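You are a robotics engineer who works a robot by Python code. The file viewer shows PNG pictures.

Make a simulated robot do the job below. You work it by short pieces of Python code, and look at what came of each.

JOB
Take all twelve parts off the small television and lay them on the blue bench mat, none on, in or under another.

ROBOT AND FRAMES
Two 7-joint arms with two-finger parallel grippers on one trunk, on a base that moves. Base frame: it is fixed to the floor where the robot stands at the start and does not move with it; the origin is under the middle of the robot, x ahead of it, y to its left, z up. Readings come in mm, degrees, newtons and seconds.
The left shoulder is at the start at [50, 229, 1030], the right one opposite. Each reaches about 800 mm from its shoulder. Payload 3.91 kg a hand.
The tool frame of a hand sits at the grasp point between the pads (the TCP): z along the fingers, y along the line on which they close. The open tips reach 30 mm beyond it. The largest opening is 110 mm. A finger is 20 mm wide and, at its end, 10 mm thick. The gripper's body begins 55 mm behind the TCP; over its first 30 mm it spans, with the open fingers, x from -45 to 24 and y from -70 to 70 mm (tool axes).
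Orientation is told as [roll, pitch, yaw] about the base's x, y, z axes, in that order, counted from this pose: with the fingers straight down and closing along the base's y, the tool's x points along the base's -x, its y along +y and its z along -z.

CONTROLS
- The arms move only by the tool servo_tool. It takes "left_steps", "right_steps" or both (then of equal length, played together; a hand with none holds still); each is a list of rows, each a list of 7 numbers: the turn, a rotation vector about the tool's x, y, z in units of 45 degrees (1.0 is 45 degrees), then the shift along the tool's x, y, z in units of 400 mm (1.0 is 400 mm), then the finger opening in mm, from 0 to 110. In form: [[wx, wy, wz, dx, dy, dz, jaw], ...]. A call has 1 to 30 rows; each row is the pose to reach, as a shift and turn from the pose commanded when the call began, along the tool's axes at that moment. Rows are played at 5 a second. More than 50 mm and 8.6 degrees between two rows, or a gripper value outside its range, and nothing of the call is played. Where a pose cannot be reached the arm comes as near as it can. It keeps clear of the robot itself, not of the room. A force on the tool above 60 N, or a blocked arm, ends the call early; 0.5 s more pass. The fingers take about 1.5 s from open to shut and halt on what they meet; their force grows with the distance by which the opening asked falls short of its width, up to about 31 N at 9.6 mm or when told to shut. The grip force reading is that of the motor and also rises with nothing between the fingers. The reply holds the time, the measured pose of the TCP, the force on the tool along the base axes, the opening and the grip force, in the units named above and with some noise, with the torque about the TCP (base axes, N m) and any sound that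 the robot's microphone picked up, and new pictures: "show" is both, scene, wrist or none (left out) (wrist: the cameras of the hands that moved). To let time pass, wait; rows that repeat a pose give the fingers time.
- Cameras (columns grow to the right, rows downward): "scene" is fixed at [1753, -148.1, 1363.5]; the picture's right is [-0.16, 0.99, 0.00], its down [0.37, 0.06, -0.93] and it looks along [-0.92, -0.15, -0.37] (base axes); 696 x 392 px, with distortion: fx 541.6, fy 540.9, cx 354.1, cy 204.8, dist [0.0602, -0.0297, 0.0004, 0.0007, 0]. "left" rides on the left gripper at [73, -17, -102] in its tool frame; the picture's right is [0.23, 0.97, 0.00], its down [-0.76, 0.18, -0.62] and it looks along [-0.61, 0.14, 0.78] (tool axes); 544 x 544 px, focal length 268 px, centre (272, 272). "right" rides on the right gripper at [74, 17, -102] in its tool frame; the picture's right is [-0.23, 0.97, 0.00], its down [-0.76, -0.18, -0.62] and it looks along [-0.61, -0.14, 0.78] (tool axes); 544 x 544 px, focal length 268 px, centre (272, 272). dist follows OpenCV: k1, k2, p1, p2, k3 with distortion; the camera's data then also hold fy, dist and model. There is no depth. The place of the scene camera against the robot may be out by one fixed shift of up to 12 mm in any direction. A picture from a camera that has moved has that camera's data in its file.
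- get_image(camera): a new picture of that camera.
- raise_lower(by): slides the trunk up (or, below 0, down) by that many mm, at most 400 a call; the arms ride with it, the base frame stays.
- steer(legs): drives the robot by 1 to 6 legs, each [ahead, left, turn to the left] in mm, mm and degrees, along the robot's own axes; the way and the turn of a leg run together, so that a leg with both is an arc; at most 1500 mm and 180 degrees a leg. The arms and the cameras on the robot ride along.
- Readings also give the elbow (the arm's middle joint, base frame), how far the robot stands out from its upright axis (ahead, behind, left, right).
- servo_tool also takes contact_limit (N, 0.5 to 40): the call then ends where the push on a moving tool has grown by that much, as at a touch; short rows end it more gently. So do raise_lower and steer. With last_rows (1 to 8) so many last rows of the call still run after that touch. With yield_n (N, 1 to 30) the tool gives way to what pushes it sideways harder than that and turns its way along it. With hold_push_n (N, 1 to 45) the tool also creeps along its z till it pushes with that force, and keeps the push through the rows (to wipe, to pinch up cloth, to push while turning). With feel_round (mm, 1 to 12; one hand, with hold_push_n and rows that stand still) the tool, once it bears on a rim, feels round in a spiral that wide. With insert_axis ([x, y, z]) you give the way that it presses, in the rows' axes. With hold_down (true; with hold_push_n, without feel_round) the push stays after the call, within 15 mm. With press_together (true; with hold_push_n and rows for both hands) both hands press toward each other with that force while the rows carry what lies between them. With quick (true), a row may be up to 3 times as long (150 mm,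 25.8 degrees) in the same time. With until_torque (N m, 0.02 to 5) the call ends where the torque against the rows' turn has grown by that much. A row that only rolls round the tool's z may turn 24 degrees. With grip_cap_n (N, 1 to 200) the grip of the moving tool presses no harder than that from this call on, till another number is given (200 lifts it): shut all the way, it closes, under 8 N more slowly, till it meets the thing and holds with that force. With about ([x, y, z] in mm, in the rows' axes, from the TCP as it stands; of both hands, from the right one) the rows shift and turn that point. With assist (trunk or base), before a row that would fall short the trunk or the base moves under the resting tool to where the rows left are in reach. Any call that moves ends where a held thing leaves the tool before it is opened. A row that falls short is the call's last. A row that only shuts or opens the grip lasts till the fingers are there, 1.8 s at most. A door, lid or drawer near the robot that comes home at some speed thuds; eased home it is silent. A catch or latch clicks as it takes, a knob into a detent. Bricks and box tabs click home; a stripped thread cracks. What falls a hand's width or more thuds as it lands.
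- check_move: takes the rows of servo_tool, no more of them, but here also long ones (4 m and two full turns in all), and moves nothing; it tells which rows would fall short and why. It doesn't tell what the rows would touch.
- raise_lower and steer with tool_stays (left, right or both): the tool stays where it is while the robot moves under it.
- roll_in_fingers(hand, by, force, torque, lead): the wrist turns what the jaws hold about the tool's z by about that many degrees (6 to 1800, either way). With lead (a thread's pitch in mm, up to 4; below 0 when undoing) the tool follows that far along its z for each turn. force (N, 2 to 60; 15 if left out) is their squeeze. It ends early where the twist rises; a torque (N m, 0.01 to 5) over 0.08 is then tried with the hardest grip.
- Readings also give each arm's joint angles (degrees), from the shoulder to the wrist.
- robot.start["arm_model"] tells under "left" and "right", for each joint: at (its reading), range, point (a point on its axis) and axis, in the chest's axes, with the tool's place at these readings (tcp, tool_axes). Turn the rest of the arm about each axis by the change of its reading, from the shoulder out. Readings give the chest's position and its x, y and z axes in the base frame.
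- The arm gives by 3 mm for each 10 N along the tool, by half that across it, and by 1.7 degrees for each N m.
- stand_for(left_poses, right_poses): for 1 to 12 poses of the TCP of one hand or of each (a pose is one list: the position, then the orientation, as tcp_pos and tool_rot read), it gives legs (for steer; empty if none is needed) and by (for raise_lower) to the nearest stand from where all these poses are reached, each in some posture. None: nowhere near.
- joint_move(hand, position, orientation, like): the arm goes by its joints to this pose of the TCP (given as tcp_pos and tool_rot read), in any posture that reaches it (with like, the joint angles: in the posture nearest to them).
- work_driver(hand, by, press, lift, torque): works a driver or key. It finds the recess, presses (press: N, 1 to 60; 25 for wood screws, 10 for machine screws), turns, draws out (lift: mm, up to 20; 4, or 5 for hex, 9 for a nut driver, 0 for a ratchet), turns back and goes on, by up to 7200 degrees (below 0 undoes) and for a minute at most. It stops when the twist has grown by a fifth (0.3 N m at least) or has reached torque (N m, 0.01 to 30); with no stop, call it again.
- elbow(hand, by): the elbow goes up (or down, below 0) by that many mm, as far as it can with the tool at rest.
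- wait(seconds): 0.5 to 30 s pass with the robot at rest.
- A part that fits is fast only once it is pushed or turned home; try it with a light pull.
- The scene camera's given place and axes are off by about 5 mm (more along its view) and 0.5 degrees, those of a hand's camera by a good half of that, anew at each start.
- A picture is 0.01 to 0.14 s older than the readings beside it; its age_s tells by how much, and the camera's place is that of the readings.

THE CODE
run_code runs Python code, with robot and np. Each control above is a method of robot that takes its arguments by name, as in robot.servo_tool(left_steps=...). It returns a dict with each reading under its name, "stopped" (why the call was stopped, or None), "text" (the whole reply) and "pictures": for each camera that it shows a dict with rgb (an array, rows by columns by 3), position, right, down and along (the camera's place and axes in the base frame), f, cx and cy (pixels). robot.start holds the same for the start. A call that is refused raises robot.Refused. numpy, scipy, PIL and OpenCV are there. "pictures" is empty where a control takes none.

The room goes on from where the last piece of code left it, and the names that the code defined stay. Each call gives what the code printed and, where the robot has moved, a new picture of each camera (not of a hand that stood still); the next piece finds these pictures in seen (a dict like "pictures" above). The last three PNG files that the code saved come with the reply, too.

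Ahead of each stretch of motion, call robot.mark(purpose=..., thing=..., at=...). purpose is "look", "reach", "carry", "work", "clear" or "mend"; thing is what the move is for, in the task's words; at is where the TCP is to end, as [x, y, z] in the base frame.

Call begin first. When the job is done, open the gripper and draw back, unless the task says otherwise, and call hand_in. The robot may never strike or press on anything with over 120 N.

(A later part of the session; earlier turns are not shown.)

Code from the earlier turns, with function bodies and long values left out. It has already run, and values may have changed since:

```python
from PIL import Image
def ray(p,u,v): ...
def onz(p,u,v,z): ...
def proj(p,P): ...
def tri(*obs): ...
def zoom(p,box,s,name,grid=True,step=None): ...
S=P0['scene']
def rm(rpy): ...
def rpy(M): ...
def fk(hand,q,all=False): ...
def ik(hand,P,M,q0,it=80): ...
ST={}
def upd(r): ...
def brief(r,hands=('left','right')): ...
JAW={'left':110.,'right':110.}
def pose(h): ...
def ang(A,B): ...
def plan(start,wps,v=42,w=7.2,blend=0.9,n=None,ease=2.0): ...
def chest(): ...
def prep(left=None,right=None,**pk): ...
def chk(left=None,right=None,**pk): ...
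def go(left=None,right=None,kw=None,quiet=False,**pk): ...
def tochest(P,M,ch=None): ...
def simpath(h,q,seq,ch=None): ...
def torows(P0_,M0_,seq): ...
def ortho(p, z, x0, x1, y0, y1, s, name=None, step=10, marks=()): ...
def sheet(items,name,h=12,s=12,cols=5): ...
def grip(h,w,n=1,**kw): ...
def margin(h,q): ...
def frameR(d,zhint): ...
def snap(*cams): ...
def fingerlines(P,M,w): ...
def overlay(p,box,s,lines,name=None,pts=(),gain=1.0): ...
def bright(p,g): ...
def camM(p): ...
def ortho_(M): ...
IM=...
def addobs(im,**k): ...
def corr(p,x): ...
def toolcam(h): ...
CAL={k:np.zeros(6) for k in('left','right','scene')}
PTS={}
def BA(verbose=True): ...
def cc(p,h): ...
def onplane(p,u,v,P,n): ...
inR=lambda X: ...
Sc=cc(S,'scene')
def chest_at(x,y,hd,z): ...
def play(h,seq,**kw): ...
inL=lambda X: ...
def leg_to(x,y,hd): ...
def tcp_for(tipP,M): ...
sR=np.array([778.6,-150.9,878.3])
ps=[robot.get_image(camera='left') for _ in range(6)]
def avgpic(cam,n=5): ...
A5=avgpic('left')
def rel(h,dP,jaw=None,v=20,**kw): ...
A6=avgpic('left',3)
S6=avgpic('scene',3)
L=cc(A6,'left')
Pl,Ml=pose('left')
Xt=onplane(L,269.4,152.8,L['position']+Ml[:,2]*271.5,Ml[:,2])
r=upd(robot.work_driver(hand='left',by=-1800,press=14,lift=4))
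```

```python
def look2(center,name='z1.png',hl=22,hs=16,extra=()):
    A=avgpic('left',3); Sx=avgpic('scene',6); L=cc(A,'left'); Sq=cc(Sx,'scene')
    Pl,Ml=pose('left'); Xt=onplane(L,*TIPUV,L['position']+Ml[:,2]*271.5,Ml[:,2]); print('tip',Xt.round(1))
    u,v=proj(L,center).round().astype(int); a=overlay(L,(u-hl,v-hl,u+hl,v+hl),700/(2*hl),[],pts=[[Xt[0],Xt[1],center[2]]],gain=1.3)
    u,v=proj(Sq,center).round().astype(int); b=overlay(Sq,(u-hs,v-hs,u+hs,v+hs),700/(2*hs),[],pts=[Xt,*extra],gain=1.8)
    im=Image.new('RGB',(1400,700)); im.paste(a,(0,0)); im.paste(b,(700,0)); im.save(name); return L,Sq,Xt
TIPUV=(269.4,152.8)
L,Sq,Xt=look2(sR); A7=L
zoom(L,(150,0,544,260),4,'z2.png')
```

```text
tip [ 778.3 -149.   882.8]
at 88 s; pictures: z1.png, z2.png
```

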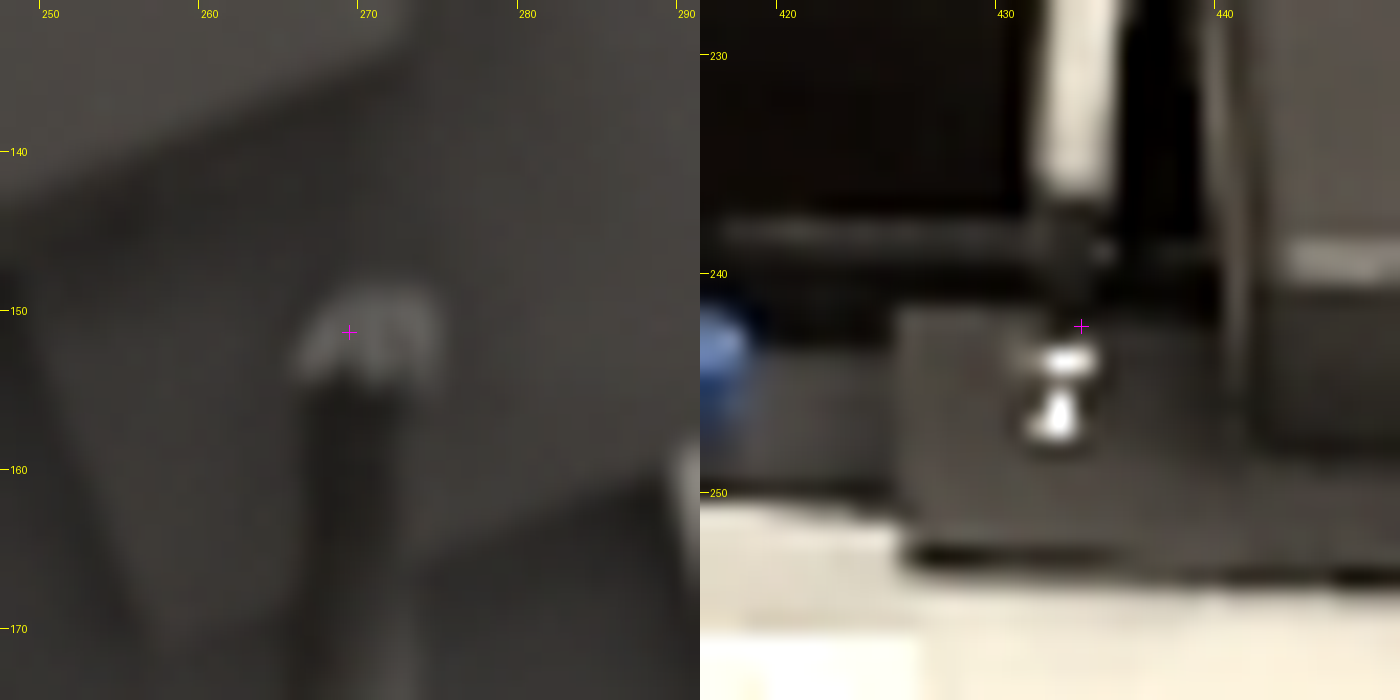

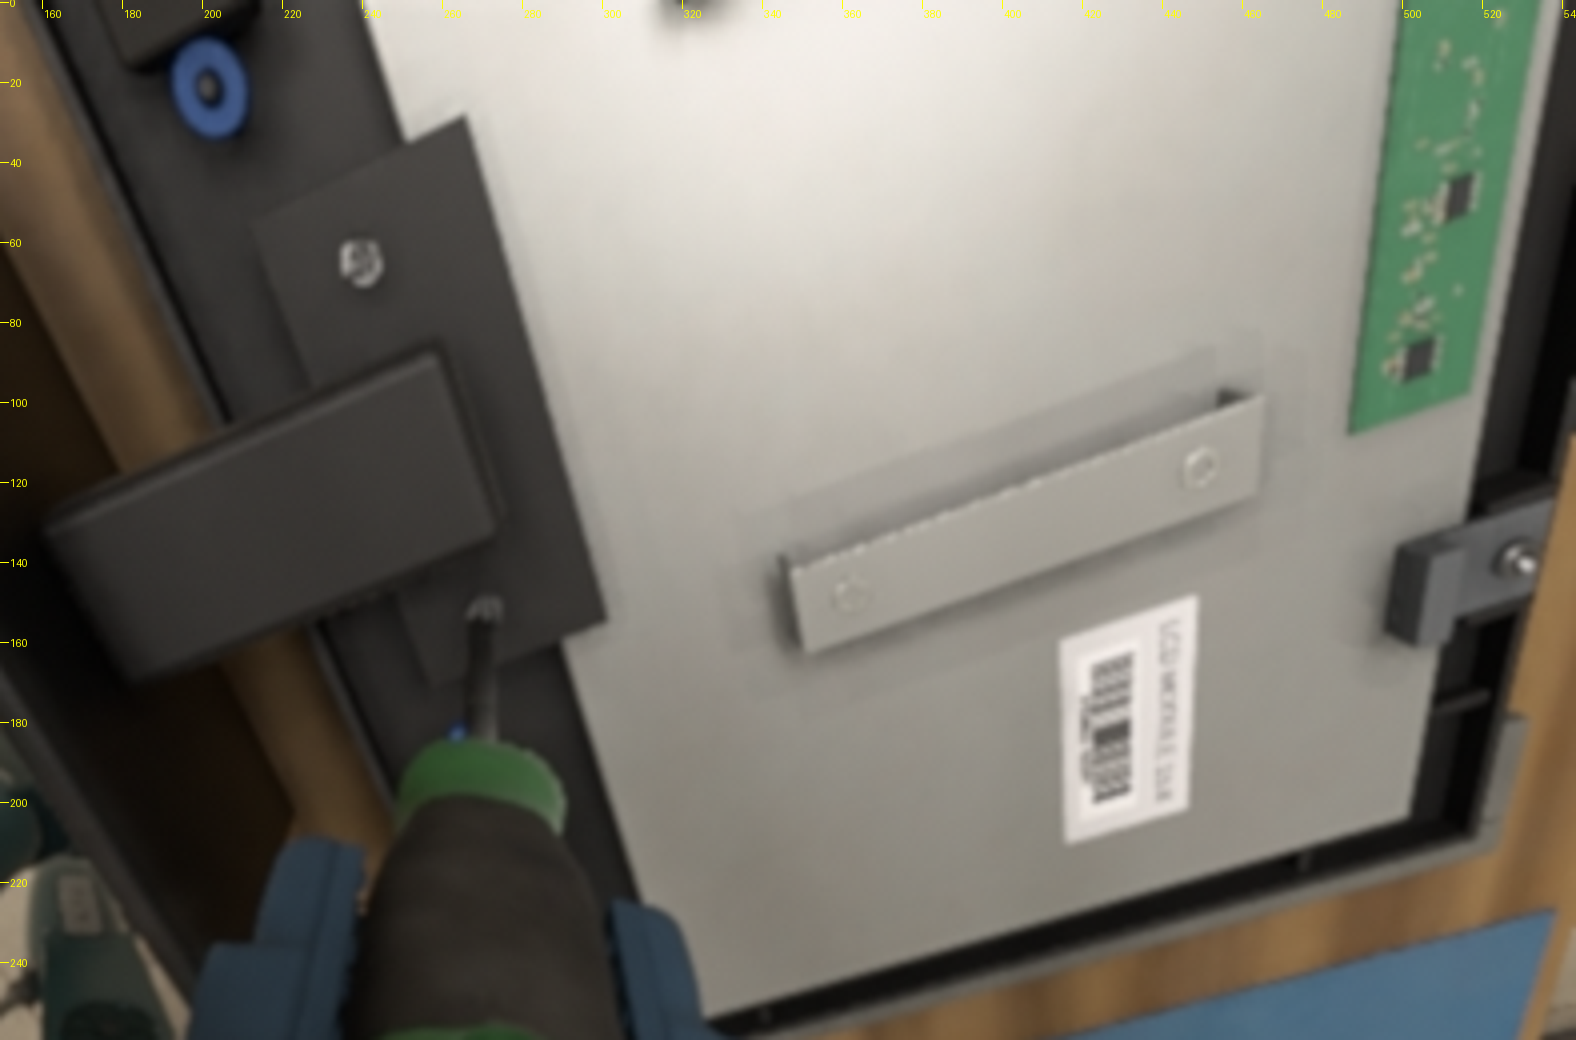

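```python
def wd(by,press=12,lift=4):
    t0=ST['t']; r=upd(robot.work_driver(hand='left',by=by,press=press,lift=lift)); brief(r,('left',))
    print(' >> took',round(r['t']-t0,1),[l for l in r['text'].split('\n') if not l.startswith(('t:','left_','right_','trunk travel','robot x','stands out','chest'))]); return r
r=wd(-1800)
L,Sq,Xt=look2(sR)
```

```text
t 135.8 stopped None base [303.2, -337.7, -28.3] chest [306.4, -338.3, 1220.1]
  left [777.5, -150.3, 1056.8] [-0.1, -1.0, -140.2] F [0.0, -0.8, -0.1] M [-0.01, 0.01, -0.02] w 31.3 g 30.9 q [30.6, 90.5, -25.0, 123.3, -85.6, 94.4, 101.4]
 >> took 48.2 ['turned: -913.0']
tip [ 776. -149.  884.]
at 136 s; pictures: scene, left, z1.png
```

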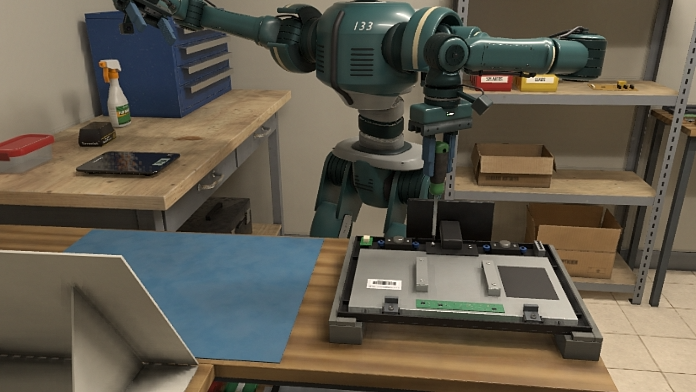

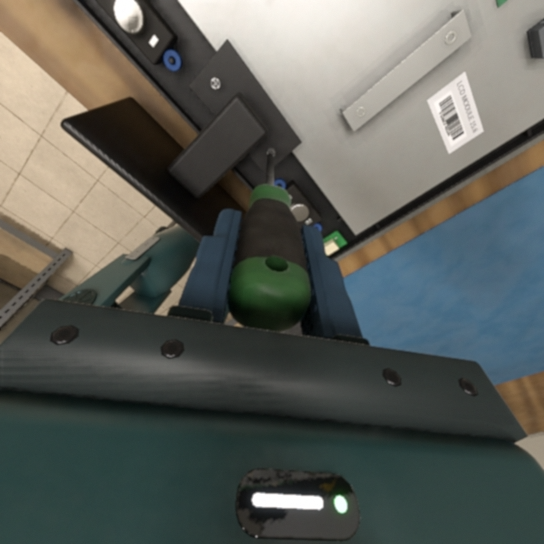

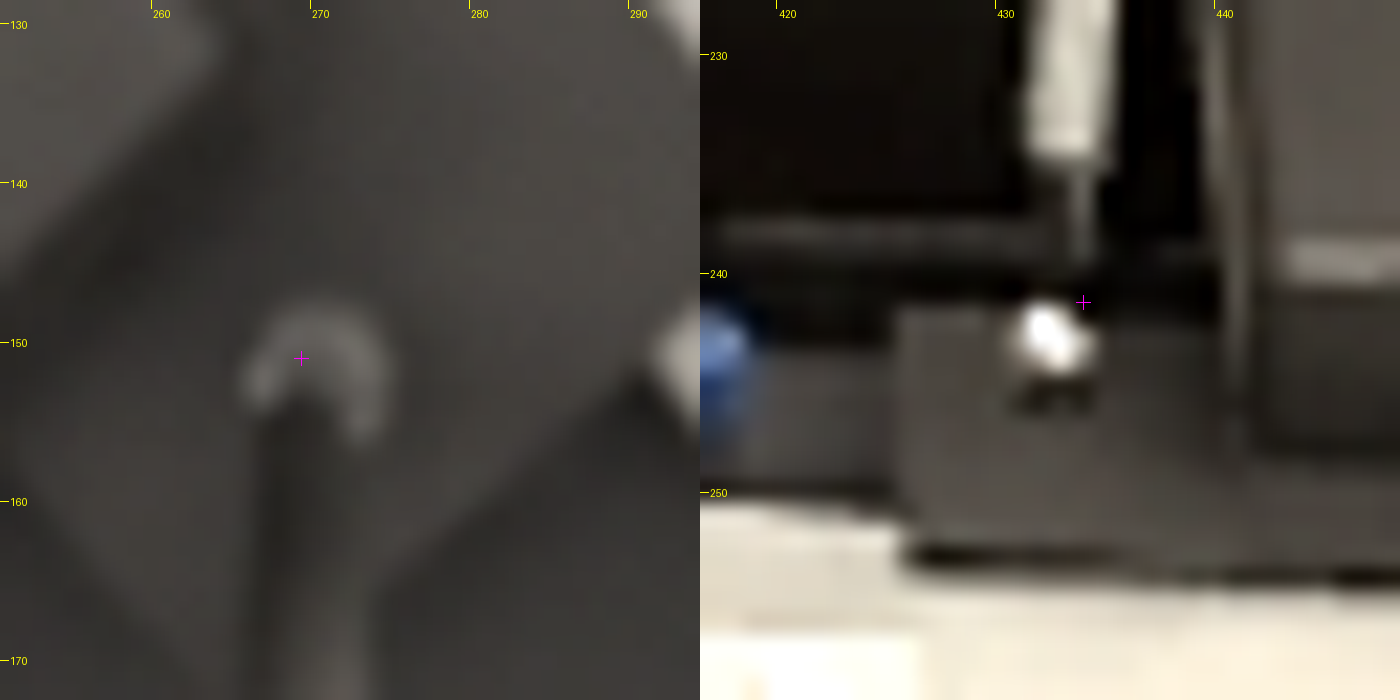

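```python
SQ=[Sq]
r=wd(-720,press=10)
L,Sq,Xt=look2(sR); SQ.append(Sq)
```

```text
t 177.1 stopped None base [303.2, -337.7, -28.3] chest [306.5, -338.3, 1220.0]
  left [778.2, -149.6, 1054.4] [0.2, -1.3, -167.3] F [0.2, 0.1, 0.2] M [0.01, 0.01, 0.02] w 31.3 g 30.6 q [23.6, 90.4, -18.8, 123.0, -85.8, 93.9, 74.0]
 >> took 41.3 ['turned: -718.0']
tip [ 777.2 -148.6  881.4]
at 177 s; pictures: scene, left, z1.png
```

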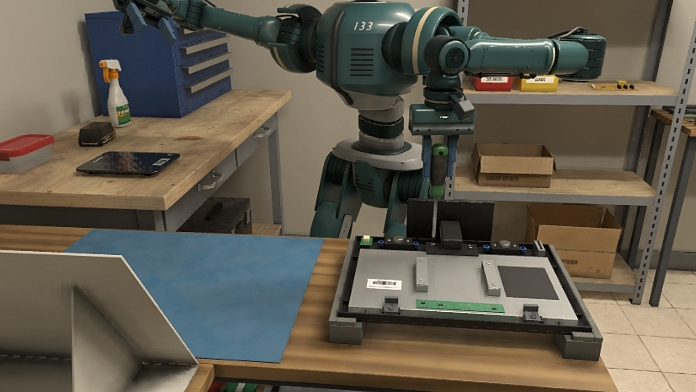

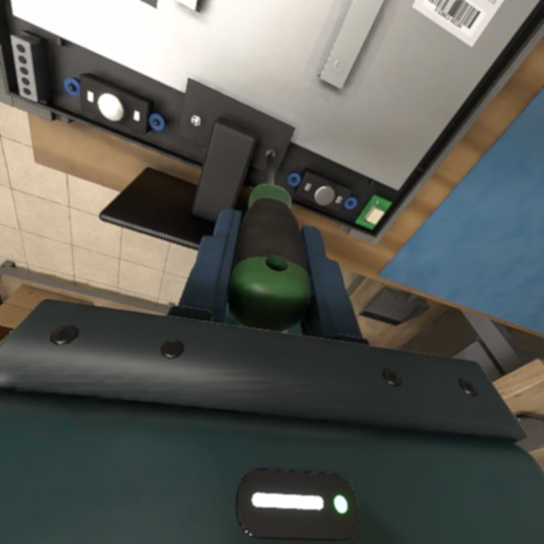

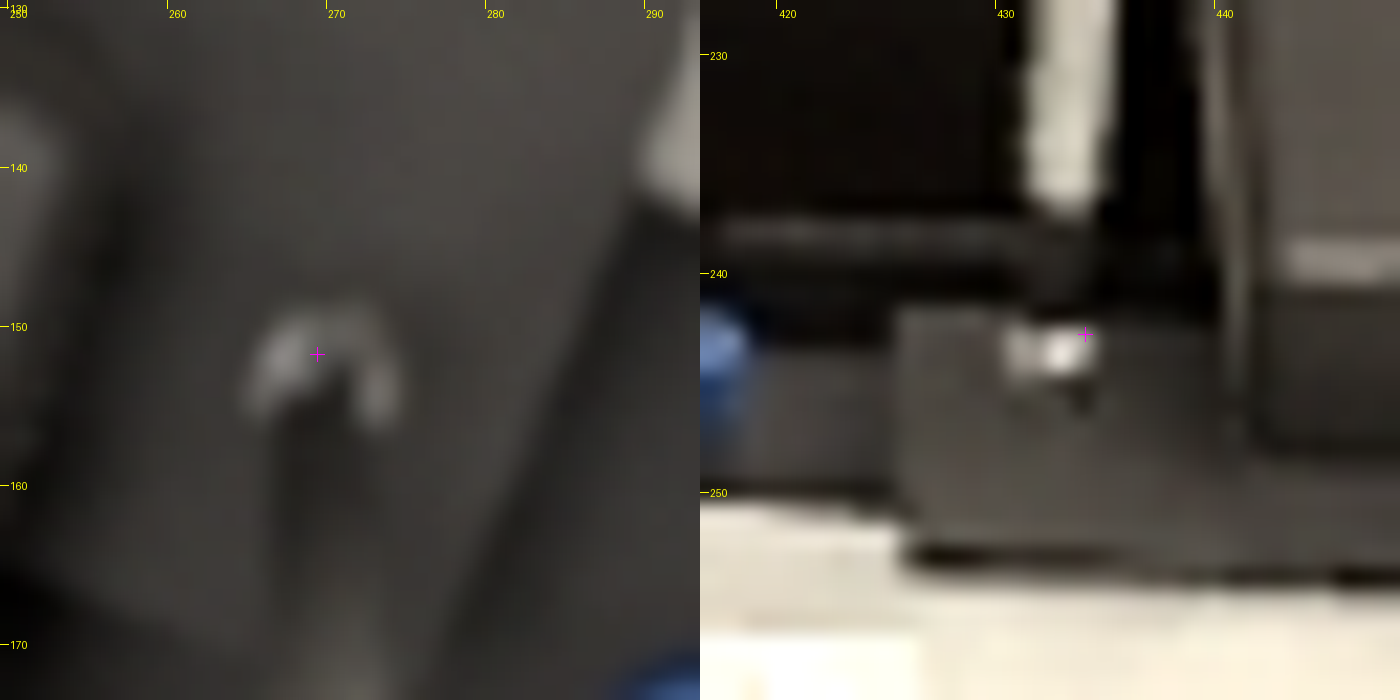

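```python
robot.mark(purpose='clear',thing='stand screw (right)',at=[778,-150,1087])
r=rel('left',[0,0,33],v=22)
A8=avgpic('left',4); S8=avgpic('scene',12); L8=cc(A8,'left')
a=overlay(S8,(420,225,484,260),22,[],gain=1.8); a.save('z1.png')
zoom(A8,(170,90,330,200),9,'z2.png')
```

```text
t 178.1 stopped None base [303.2, -337.7, -28.3] chest [306.5, -338.3, 1220.1]
  left [778.6, -150.4, 1088.3] [0.2, -1.3, -167.3] F [-0.2, 0.2, -1.2] M [0.01, -0.03, 0.01] w 31.3 g 30.9 q [28.3, 86.9, -14.8, 121.9, -83.8, 103.0, 74.8]
 >> ["left joints allow a turn about the tool's z of: [240.0, -90.0]"]
at 178 s; pictures: scene, left, z1.png, z2.png
```

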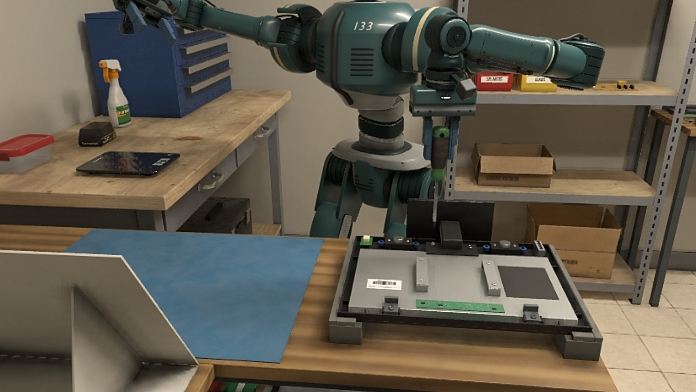

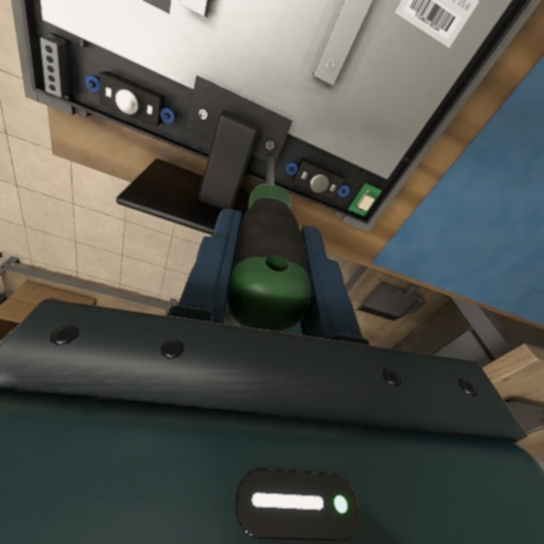

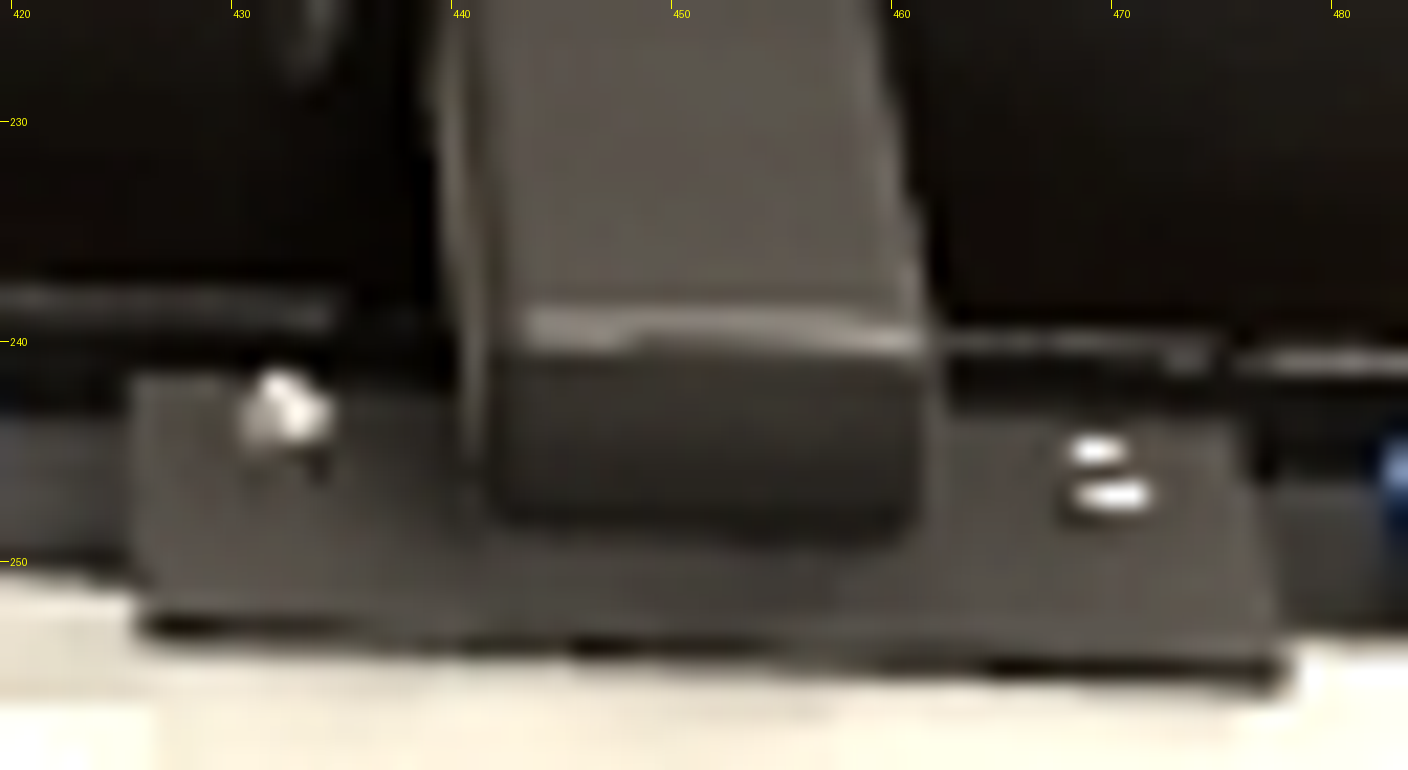

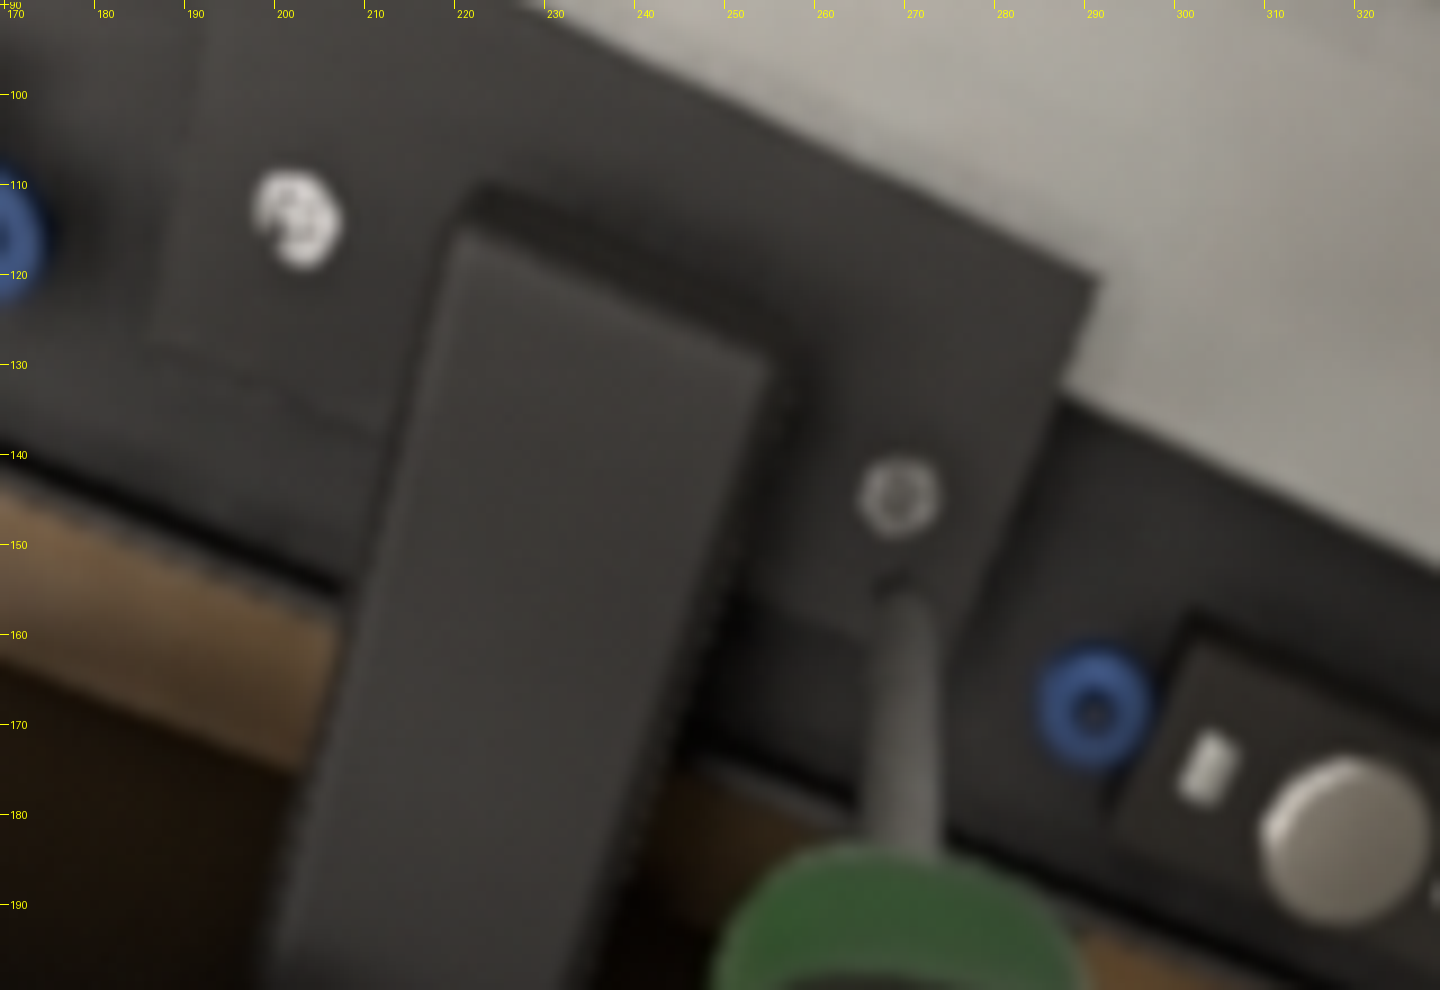

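```python
def blob(p,u,v,rad,fn):
    a=p['rgb'].astype(float)
    for _ in range(3):
        u0,v0=int(round(u)),int(round(v)); ys,xs=np.mgrid[v0-rad:v0+rad+1,u0-rad:u0+rad+1]; ok=(xs>=0)&(ys>=0)&(xs<a.shape[1])&(ys<a.shape[0])&((xs-u)**2+(ys-v)**2<=rad*rad)
        w=fn(a[ys[ok],xs[ok]]); u,v=(w*xs[ok]).sum()/w.sum(),(w*ys[ok]).sum()/w.sum()
    return round(u,2),round(v,2)
blue=lambda c:np.clip((c[:,2]-c[:,0]-8)/25,0,1)+1e-9
IM['A5']=('left',A5); IM['A7']=('left',corr(A7,-CAL['left'])); IM['A8']=('left',A8)
addobs('A5',g1=blob(A5,222,20,14,blue),g2=blob(A5,266.4,106.2,11,blue),g3=(324.3,219.3),g4=(344.5,259),sR=(269.2,150.2),sL=(300.3,206.3),la=(86.7,109),lb=(135,164.5),lc=(115.7,179.7),ld=(66,128),pFR=(8.7,137),ta=(115.3,210.3),tb=(102.3,219),plFR=(240,150.7),plNR=(279.5,126),cR=(62,200.3))
addobs('A7',g3=(201.7,21.3),sL=(239.7,65),la=(415.5,210.5),lb=(414,159.3),lc=(449,148),ld=(446.5,201.3),ta=(486.5,108),tb=(516.7,97.5),pFR=(501.5,203.7),plFR=(301,154.5),plFL=(265.5,28),cR=(529.3,139.3))
addobs('A8',g2=(291,168),sL=(202.6,113.8),plFR=(291.7,120.5),g3=blob(A8,167.5,116,10,blue),g4=blob(A8,93,83,12,blue),g1=blob(A8,344,191,9,blue))
addobs('L1',plFR=(353.7,175.5),plNR=(370,132.5),plFL=(432,190),cR=(273.5,294)); addobs('L2',plFR=(325.7,217),plNR=(346.5,185),cR=(230,304),cL=(341,337)); addobs('S',plFR=(425.7,252.7),plNR=(425.5,241.5),cR=(390.7,307),cL=(533,315.7))
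BA()
Sc=cc(S,'scene'); L8=cc(A8,'left'); Pl,Ml=pose('left')
Xt=onplane(L8,*TIPUV,L8['position']+Ml[:,2]*271.5,Ml[:,2]); print('tip',Xt.round(1),(Ml.T@(Xt-Pl)).round(1),'sL',onz(L8,202.6,113.8,PTS['sL'][2]).round(1),'sR now',tri((L8,269.4,144.6),(cc(S8,'scene'),432.5,242.8)))
```

```text
L0 rms 0.8 [('g2', array([-1.2, -1.6]))]; L1 rms 0.3 [('cR', array([-0. ,  1.6]))]; L2 rms 0.42 [('dd', array([-1.3, -0.6])), ('cR', array([-0.1,  1.7]))]; R0 rms 0.08 []; R1 rms 0.12 []; RD rms 0.1 []; R3 rms 0.07 []; S rms 0.25 [('dd', array([ 1.2, -0.6]))]; A5 rms 0.22 []; A7 rms 0.22 []; A8 rms 0.19 []; 
{'left': array([ 2.27, -2.38,  2.52, -0.39,  0.06,  0.11]), 'right': array([-1.61,  0.72, -2.02, -0.19,  0.01,  0.27]), 'scene': array([-1.39,  8.22, -1.72, -0.11,  0.09,  0.17])} finger [28.08  9.45  0.62]
{'g4': [750.9, 24.8, 871.9], 'g3': [755.1, -45.3, 871.8], 'g2': [763.2, -184.5, 871.5], 'pNL': [780.6, 66.2, 870.5], 'g1': [767.1, -254.5, 872.3], 'sR': [778.3, -149.8, 878.3], 'sL': [774.0, -78.5, 879.2], 'pNR': [801.8, -292.8, 869.9], 'pFR': [1011.5, -280.8, 870.1], 'la': [918.9, -261.6, 870.9], 'lb': [915.2, -201.3, 871.2], 'lc': [947.3, -199.1, 871.5], 'ld': [951.0, -259.3, 871.1], 'da': [831.5, -30.3, 871.0], 'db': [827.3, 53.7, 870.8], 'dc': [935.4, 59.9, 870.5], 'ta': [975.5, -172.4, 872.5], 'tb': [999.4, -171.0, 871.9], 'mFL': [1105.9, -370.5, 822.7], 'dd': [940.1, -22.8, 872.0], 'tc': [968.0, -33.4, 872.6], 'td': [990.6, -31.3, 871.8], 'mNL': [667.1, -395.4, 820.6], 'mNR': [697.9, -945.9, 821.3], 'hole': [849.6, -981.7, 851.6], 'plFR': [806.3, -162.2, 873.3], 'plNR': [759.3, -164.6, 874.1], 'cR': [1015.6, -210.3, 877.7], 'plFL': [800.7, -63.2, 875.5], 'cL': [998.8, 9.8, 874.7]}
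tip [ 777.6 -150.   915.5] [  3.1  -1.2 172.8] sL [772.4 -78.4 879.2] sR now (array([ 775.9, -150.6,  880.8]), [0.0, 0.0])
at 178 s; pictures: none, as the robot has not moved
```

```python
def tipnow(L=None):
    L=L or cc(avgpic('left',1),'left'); Pl,Ml=pose('left')
    return onplane(L,*TIPUV,L['position']+Ml[:,2]*271.5,Ml[:,2])
def tip_to(vias,yaw=None,v=None):
    Pl,Ml=pose('left'); t=Ml.T@(tipnow()-Pl); M=rm([0,0,ST['left_tool_rot'][2] if yaw is None else yaw])
    return [(np.array(X,float)-M@t,M,0,*( [vv] if vv else [])) for X,vv in zip(vias,v or [None]*len(vias))]
sL=np.array([772.8,-78.4,879.0])
wl=tip_to([sL+[0,-3,38],sL+[0,0,7]],v=[30,16])
robot.mark(purpose='carry',thing='screwdriver',at=[float(x) for x in wl[-1][0]])
r=go(left=wl,ease=1.4)
L,Sq,Xt=look2(sL)
```

```text
t 179.6 stopped None base [303.2, -337.7, -28.3] chest [306.4, -338.3, 1220.1]
  left [768.2, -79.9, 1057.1] [-0.3, 0.1, -167.2] F [-0.2, 0.8, 0.1] M [0.01, 0.03, -0.02] w 31.3 g 31.0 q [31.8, 113.1, -39.5, 123.9, -76.6, 75.0, 59.4]
 >> ["left joints allow a turn about the tool's z of: [230.0, -130.0]"]
tip [770.5 -78.1 884.6]
at 180 s; pictures: scene, left, z1.png
```

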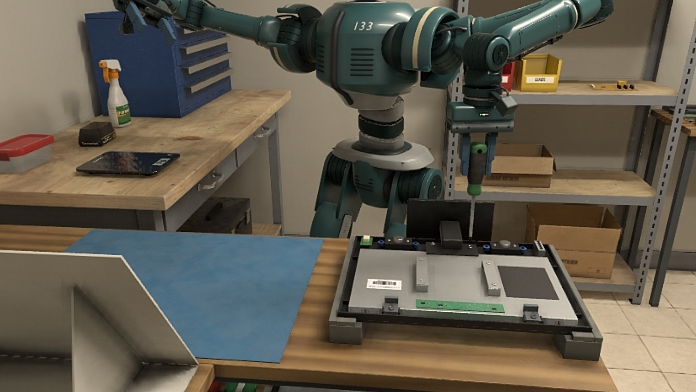

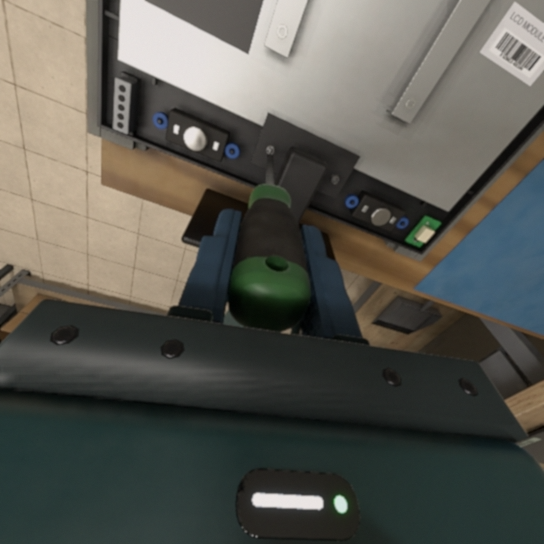

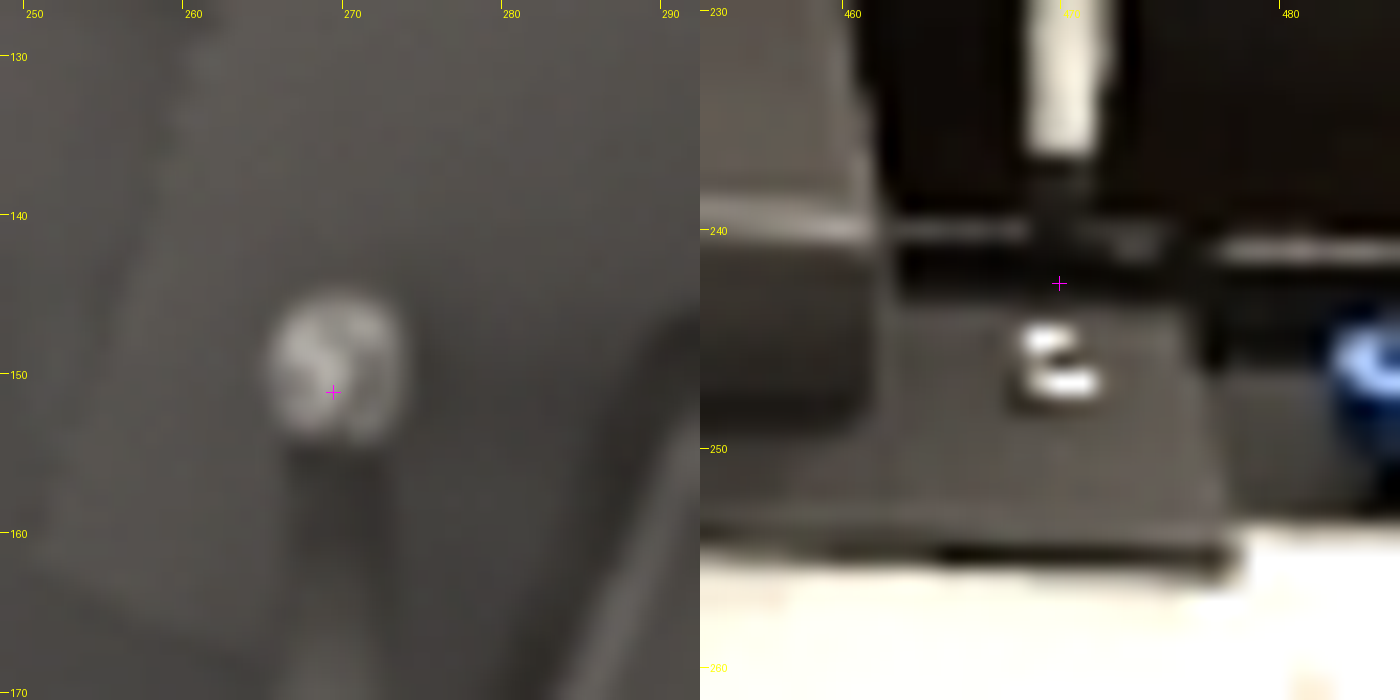

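```python
def nudge(h,dP,**kw):
    P,M=pose(h); return play(h,[(P+np.array(dP,float),M,JAW[h])],**kw)
robot.mark(purpose='work',thing='stand screw (left)',at=[770,-79,1052])
r=nudge('left',[1.8,0.4,0])
r=wd(-1700,press=14)
L,Sq,Xt=look2(sL)
```

```text
t 180.1 stopped None base [303.2, -337.7, -28.3] chest [306.4, -338.3, 1220.1]
  left [770.4, -80.9, 1057.6] [-0.3, 0.2, -167.2] F [-0.5, 0.1, -1.3] M [0.0, 0.01, 0.01] w 31.3 g 31.0 q [31.7, 113.0, -39.4, 123.7, -76.7, 75.0, 59.3]
 >> ["left joints allow a turn about the tool's z of: [230.0, -130.0]"]
t 236.0 stopped None base [303.2, -337.7, -28.3] chest [304.9, -337.7, 1217.9]
  left [773.1, -78.3, 1057.4] [0.3, -1.0, -70.1] F [-0.3, 0.2, -1.1] M [0.0, 0.02, 0.01] w 31.3 g 31.0 q [18.6, 122.1, -34.5, 123.1, -69.0, 63.2, 151.4]
 >> took 55.9 ['turned: -836.0']
tip [772.8 -79.4 882. ]
at 236 s; pictures: scene, left, z1.png
```

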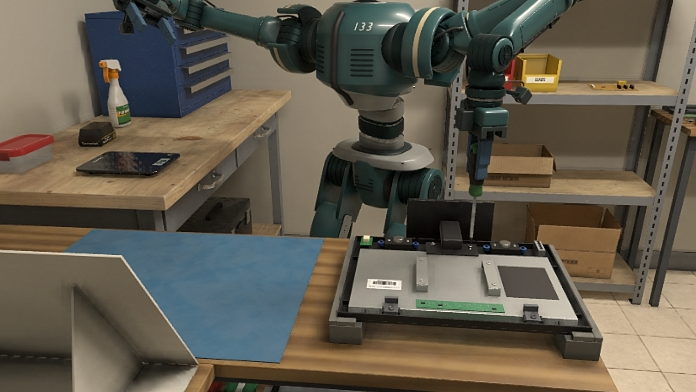

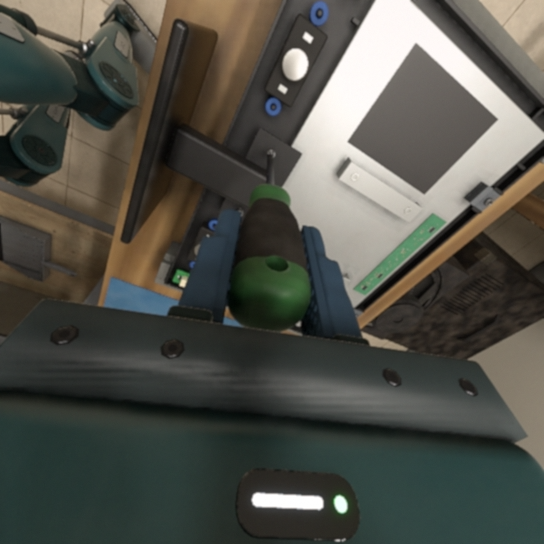

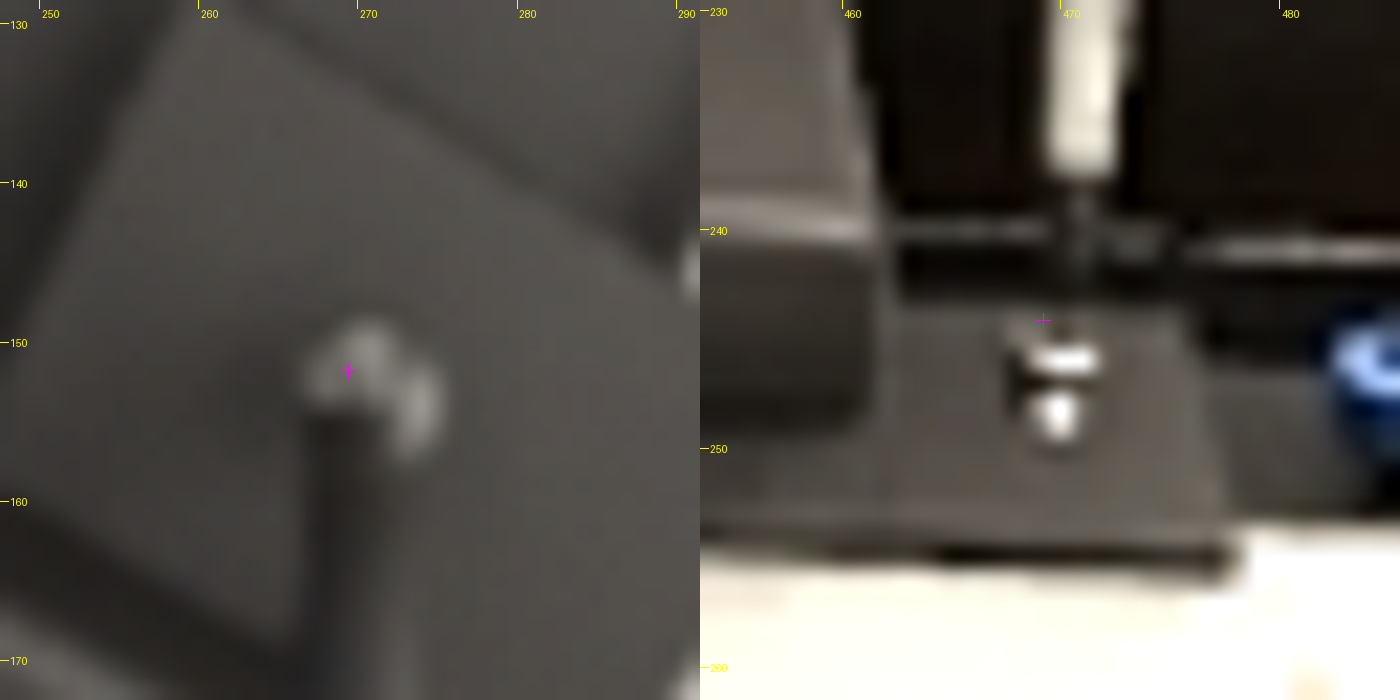

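```python
A9=corr(L,-CAL['left'])
r=wd(-950,press=12)
L,Sq,Xt=look2(sL)
```

```text
t 281.5 stopped None base [303.2, -337.7, -28.3] chest [304.9, -337.7, 1217.9]
  left [773.3, -77.9, 1054.8] [-0.3, -1.0, 132.9] F [-0.8, 0.0, -1.2] M [-0.01, -0.02, 0.0] w 31.3 g 30.8 q [27.7, 113.6, -37.0, 122.8, -76.0, 74.2, -1.1]
 >> took 45.5 ['turned: -948.0']
tip [773.1 -77.2 879.7]
at 282 s; pictures: scene, left, z1.png
```

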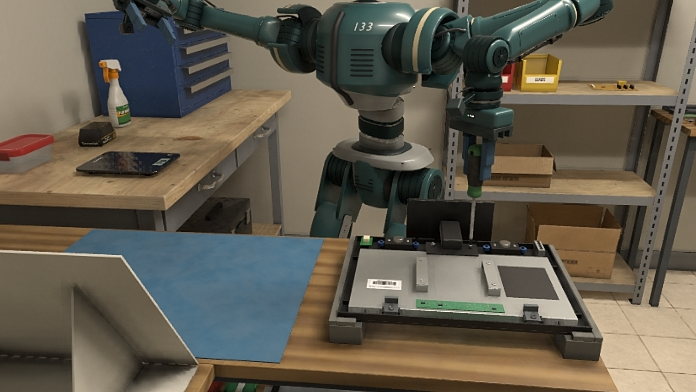

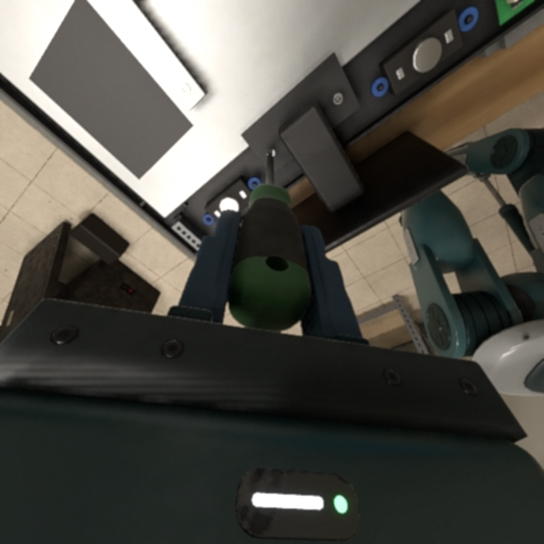

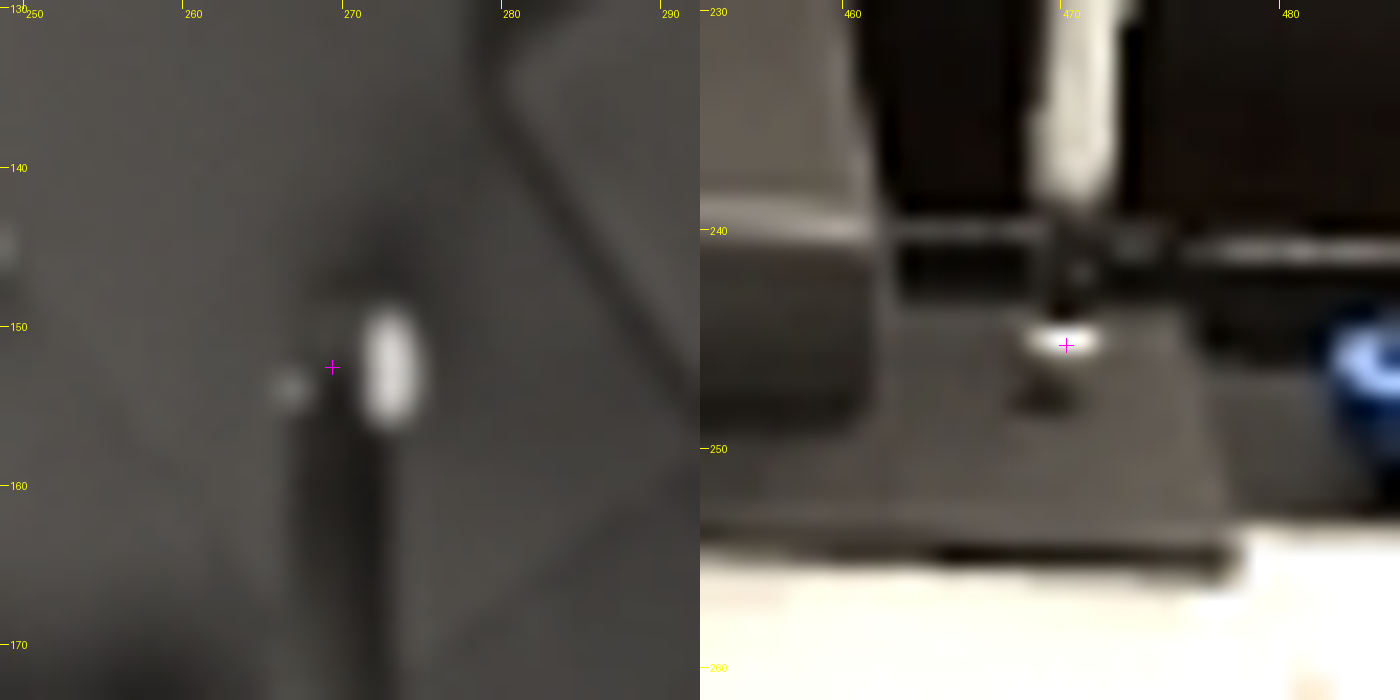

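```python
A10=corr(L,-CAL['left'])
zoom(A9,(440,160,520,240),10,'z2.png')
L9=cc(A9,'left'); print(tri((L9,487.5,201),(Sc,533,315.7)), onz(L9,487.5,201,877.5), proj(L9,PTS['sL']))
cL=np.array([1001.5,10.5,877.5])
Xt=tipnow()
wl=tip_to([Xt+[0,0,40],cL+[-15,-6,50],cL+[0,0,14]],v=[22,42,20])
t=chk(left=wl)
```

```text
(array([1002. ,    8.3,  877.1]), [1.1, 1.1]) [1001.30967875    7.18382525  877.5       ] [270.91806946 151.8593369 ]
12 rows: every row is in reach
at 282 s; pictures: scene, z2.png
```

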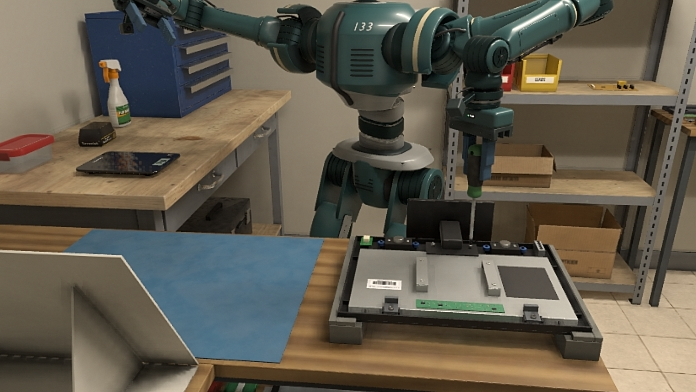

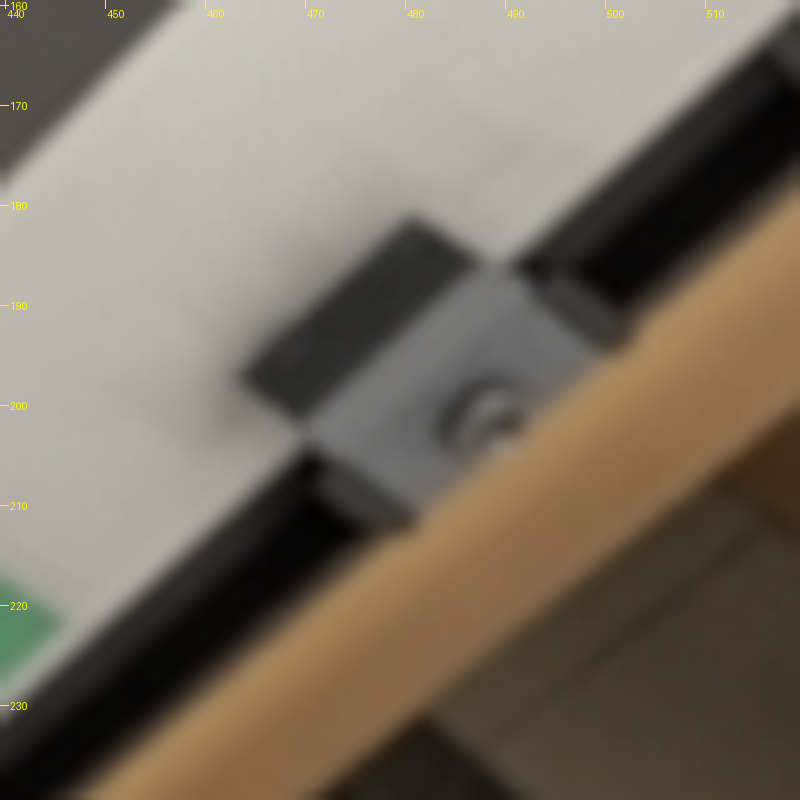

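```python
print(tri((L9,489.3,202),(Sc,533,315.7)))
cL=np.array([1003.5,9.5,877.8])
wl=tip_to([Xt+[0,0,40],cL+[-12,-5,50],cL+[0,0,14]],v=[22,42,20])
robot.mark(purpose='carry',thing='screwdriver',at=[float(x) for x in wl[-1][0]])
r=go(left=wl)
L,Sq,Xt=look2(cL)
```

```text
(array([1003.7,    8.3,  878.2]), [0.8, 0.8])
t 284.4 stopped None base [303.2, -337.7, -28.3] chest [304.6, -338.3, 1219.7]
  left [1003.9, 11.3, 1066.9] [0.3, -0.2, 132.7] F [0.1, -0.5, -0.5] M [0.01, 0.08, -0.03] w 31.3 g 31.3 q [-52.9, 120.5, 22.2, 48.0, -52.9, 78.8, -45.3]
 >> ["left joints allow a turn about the tool's z of: [130.0, -230.0]"]
tip [1003.5    9.7  893.1]
at 284 s; pictures: scene, left, z1.png
```

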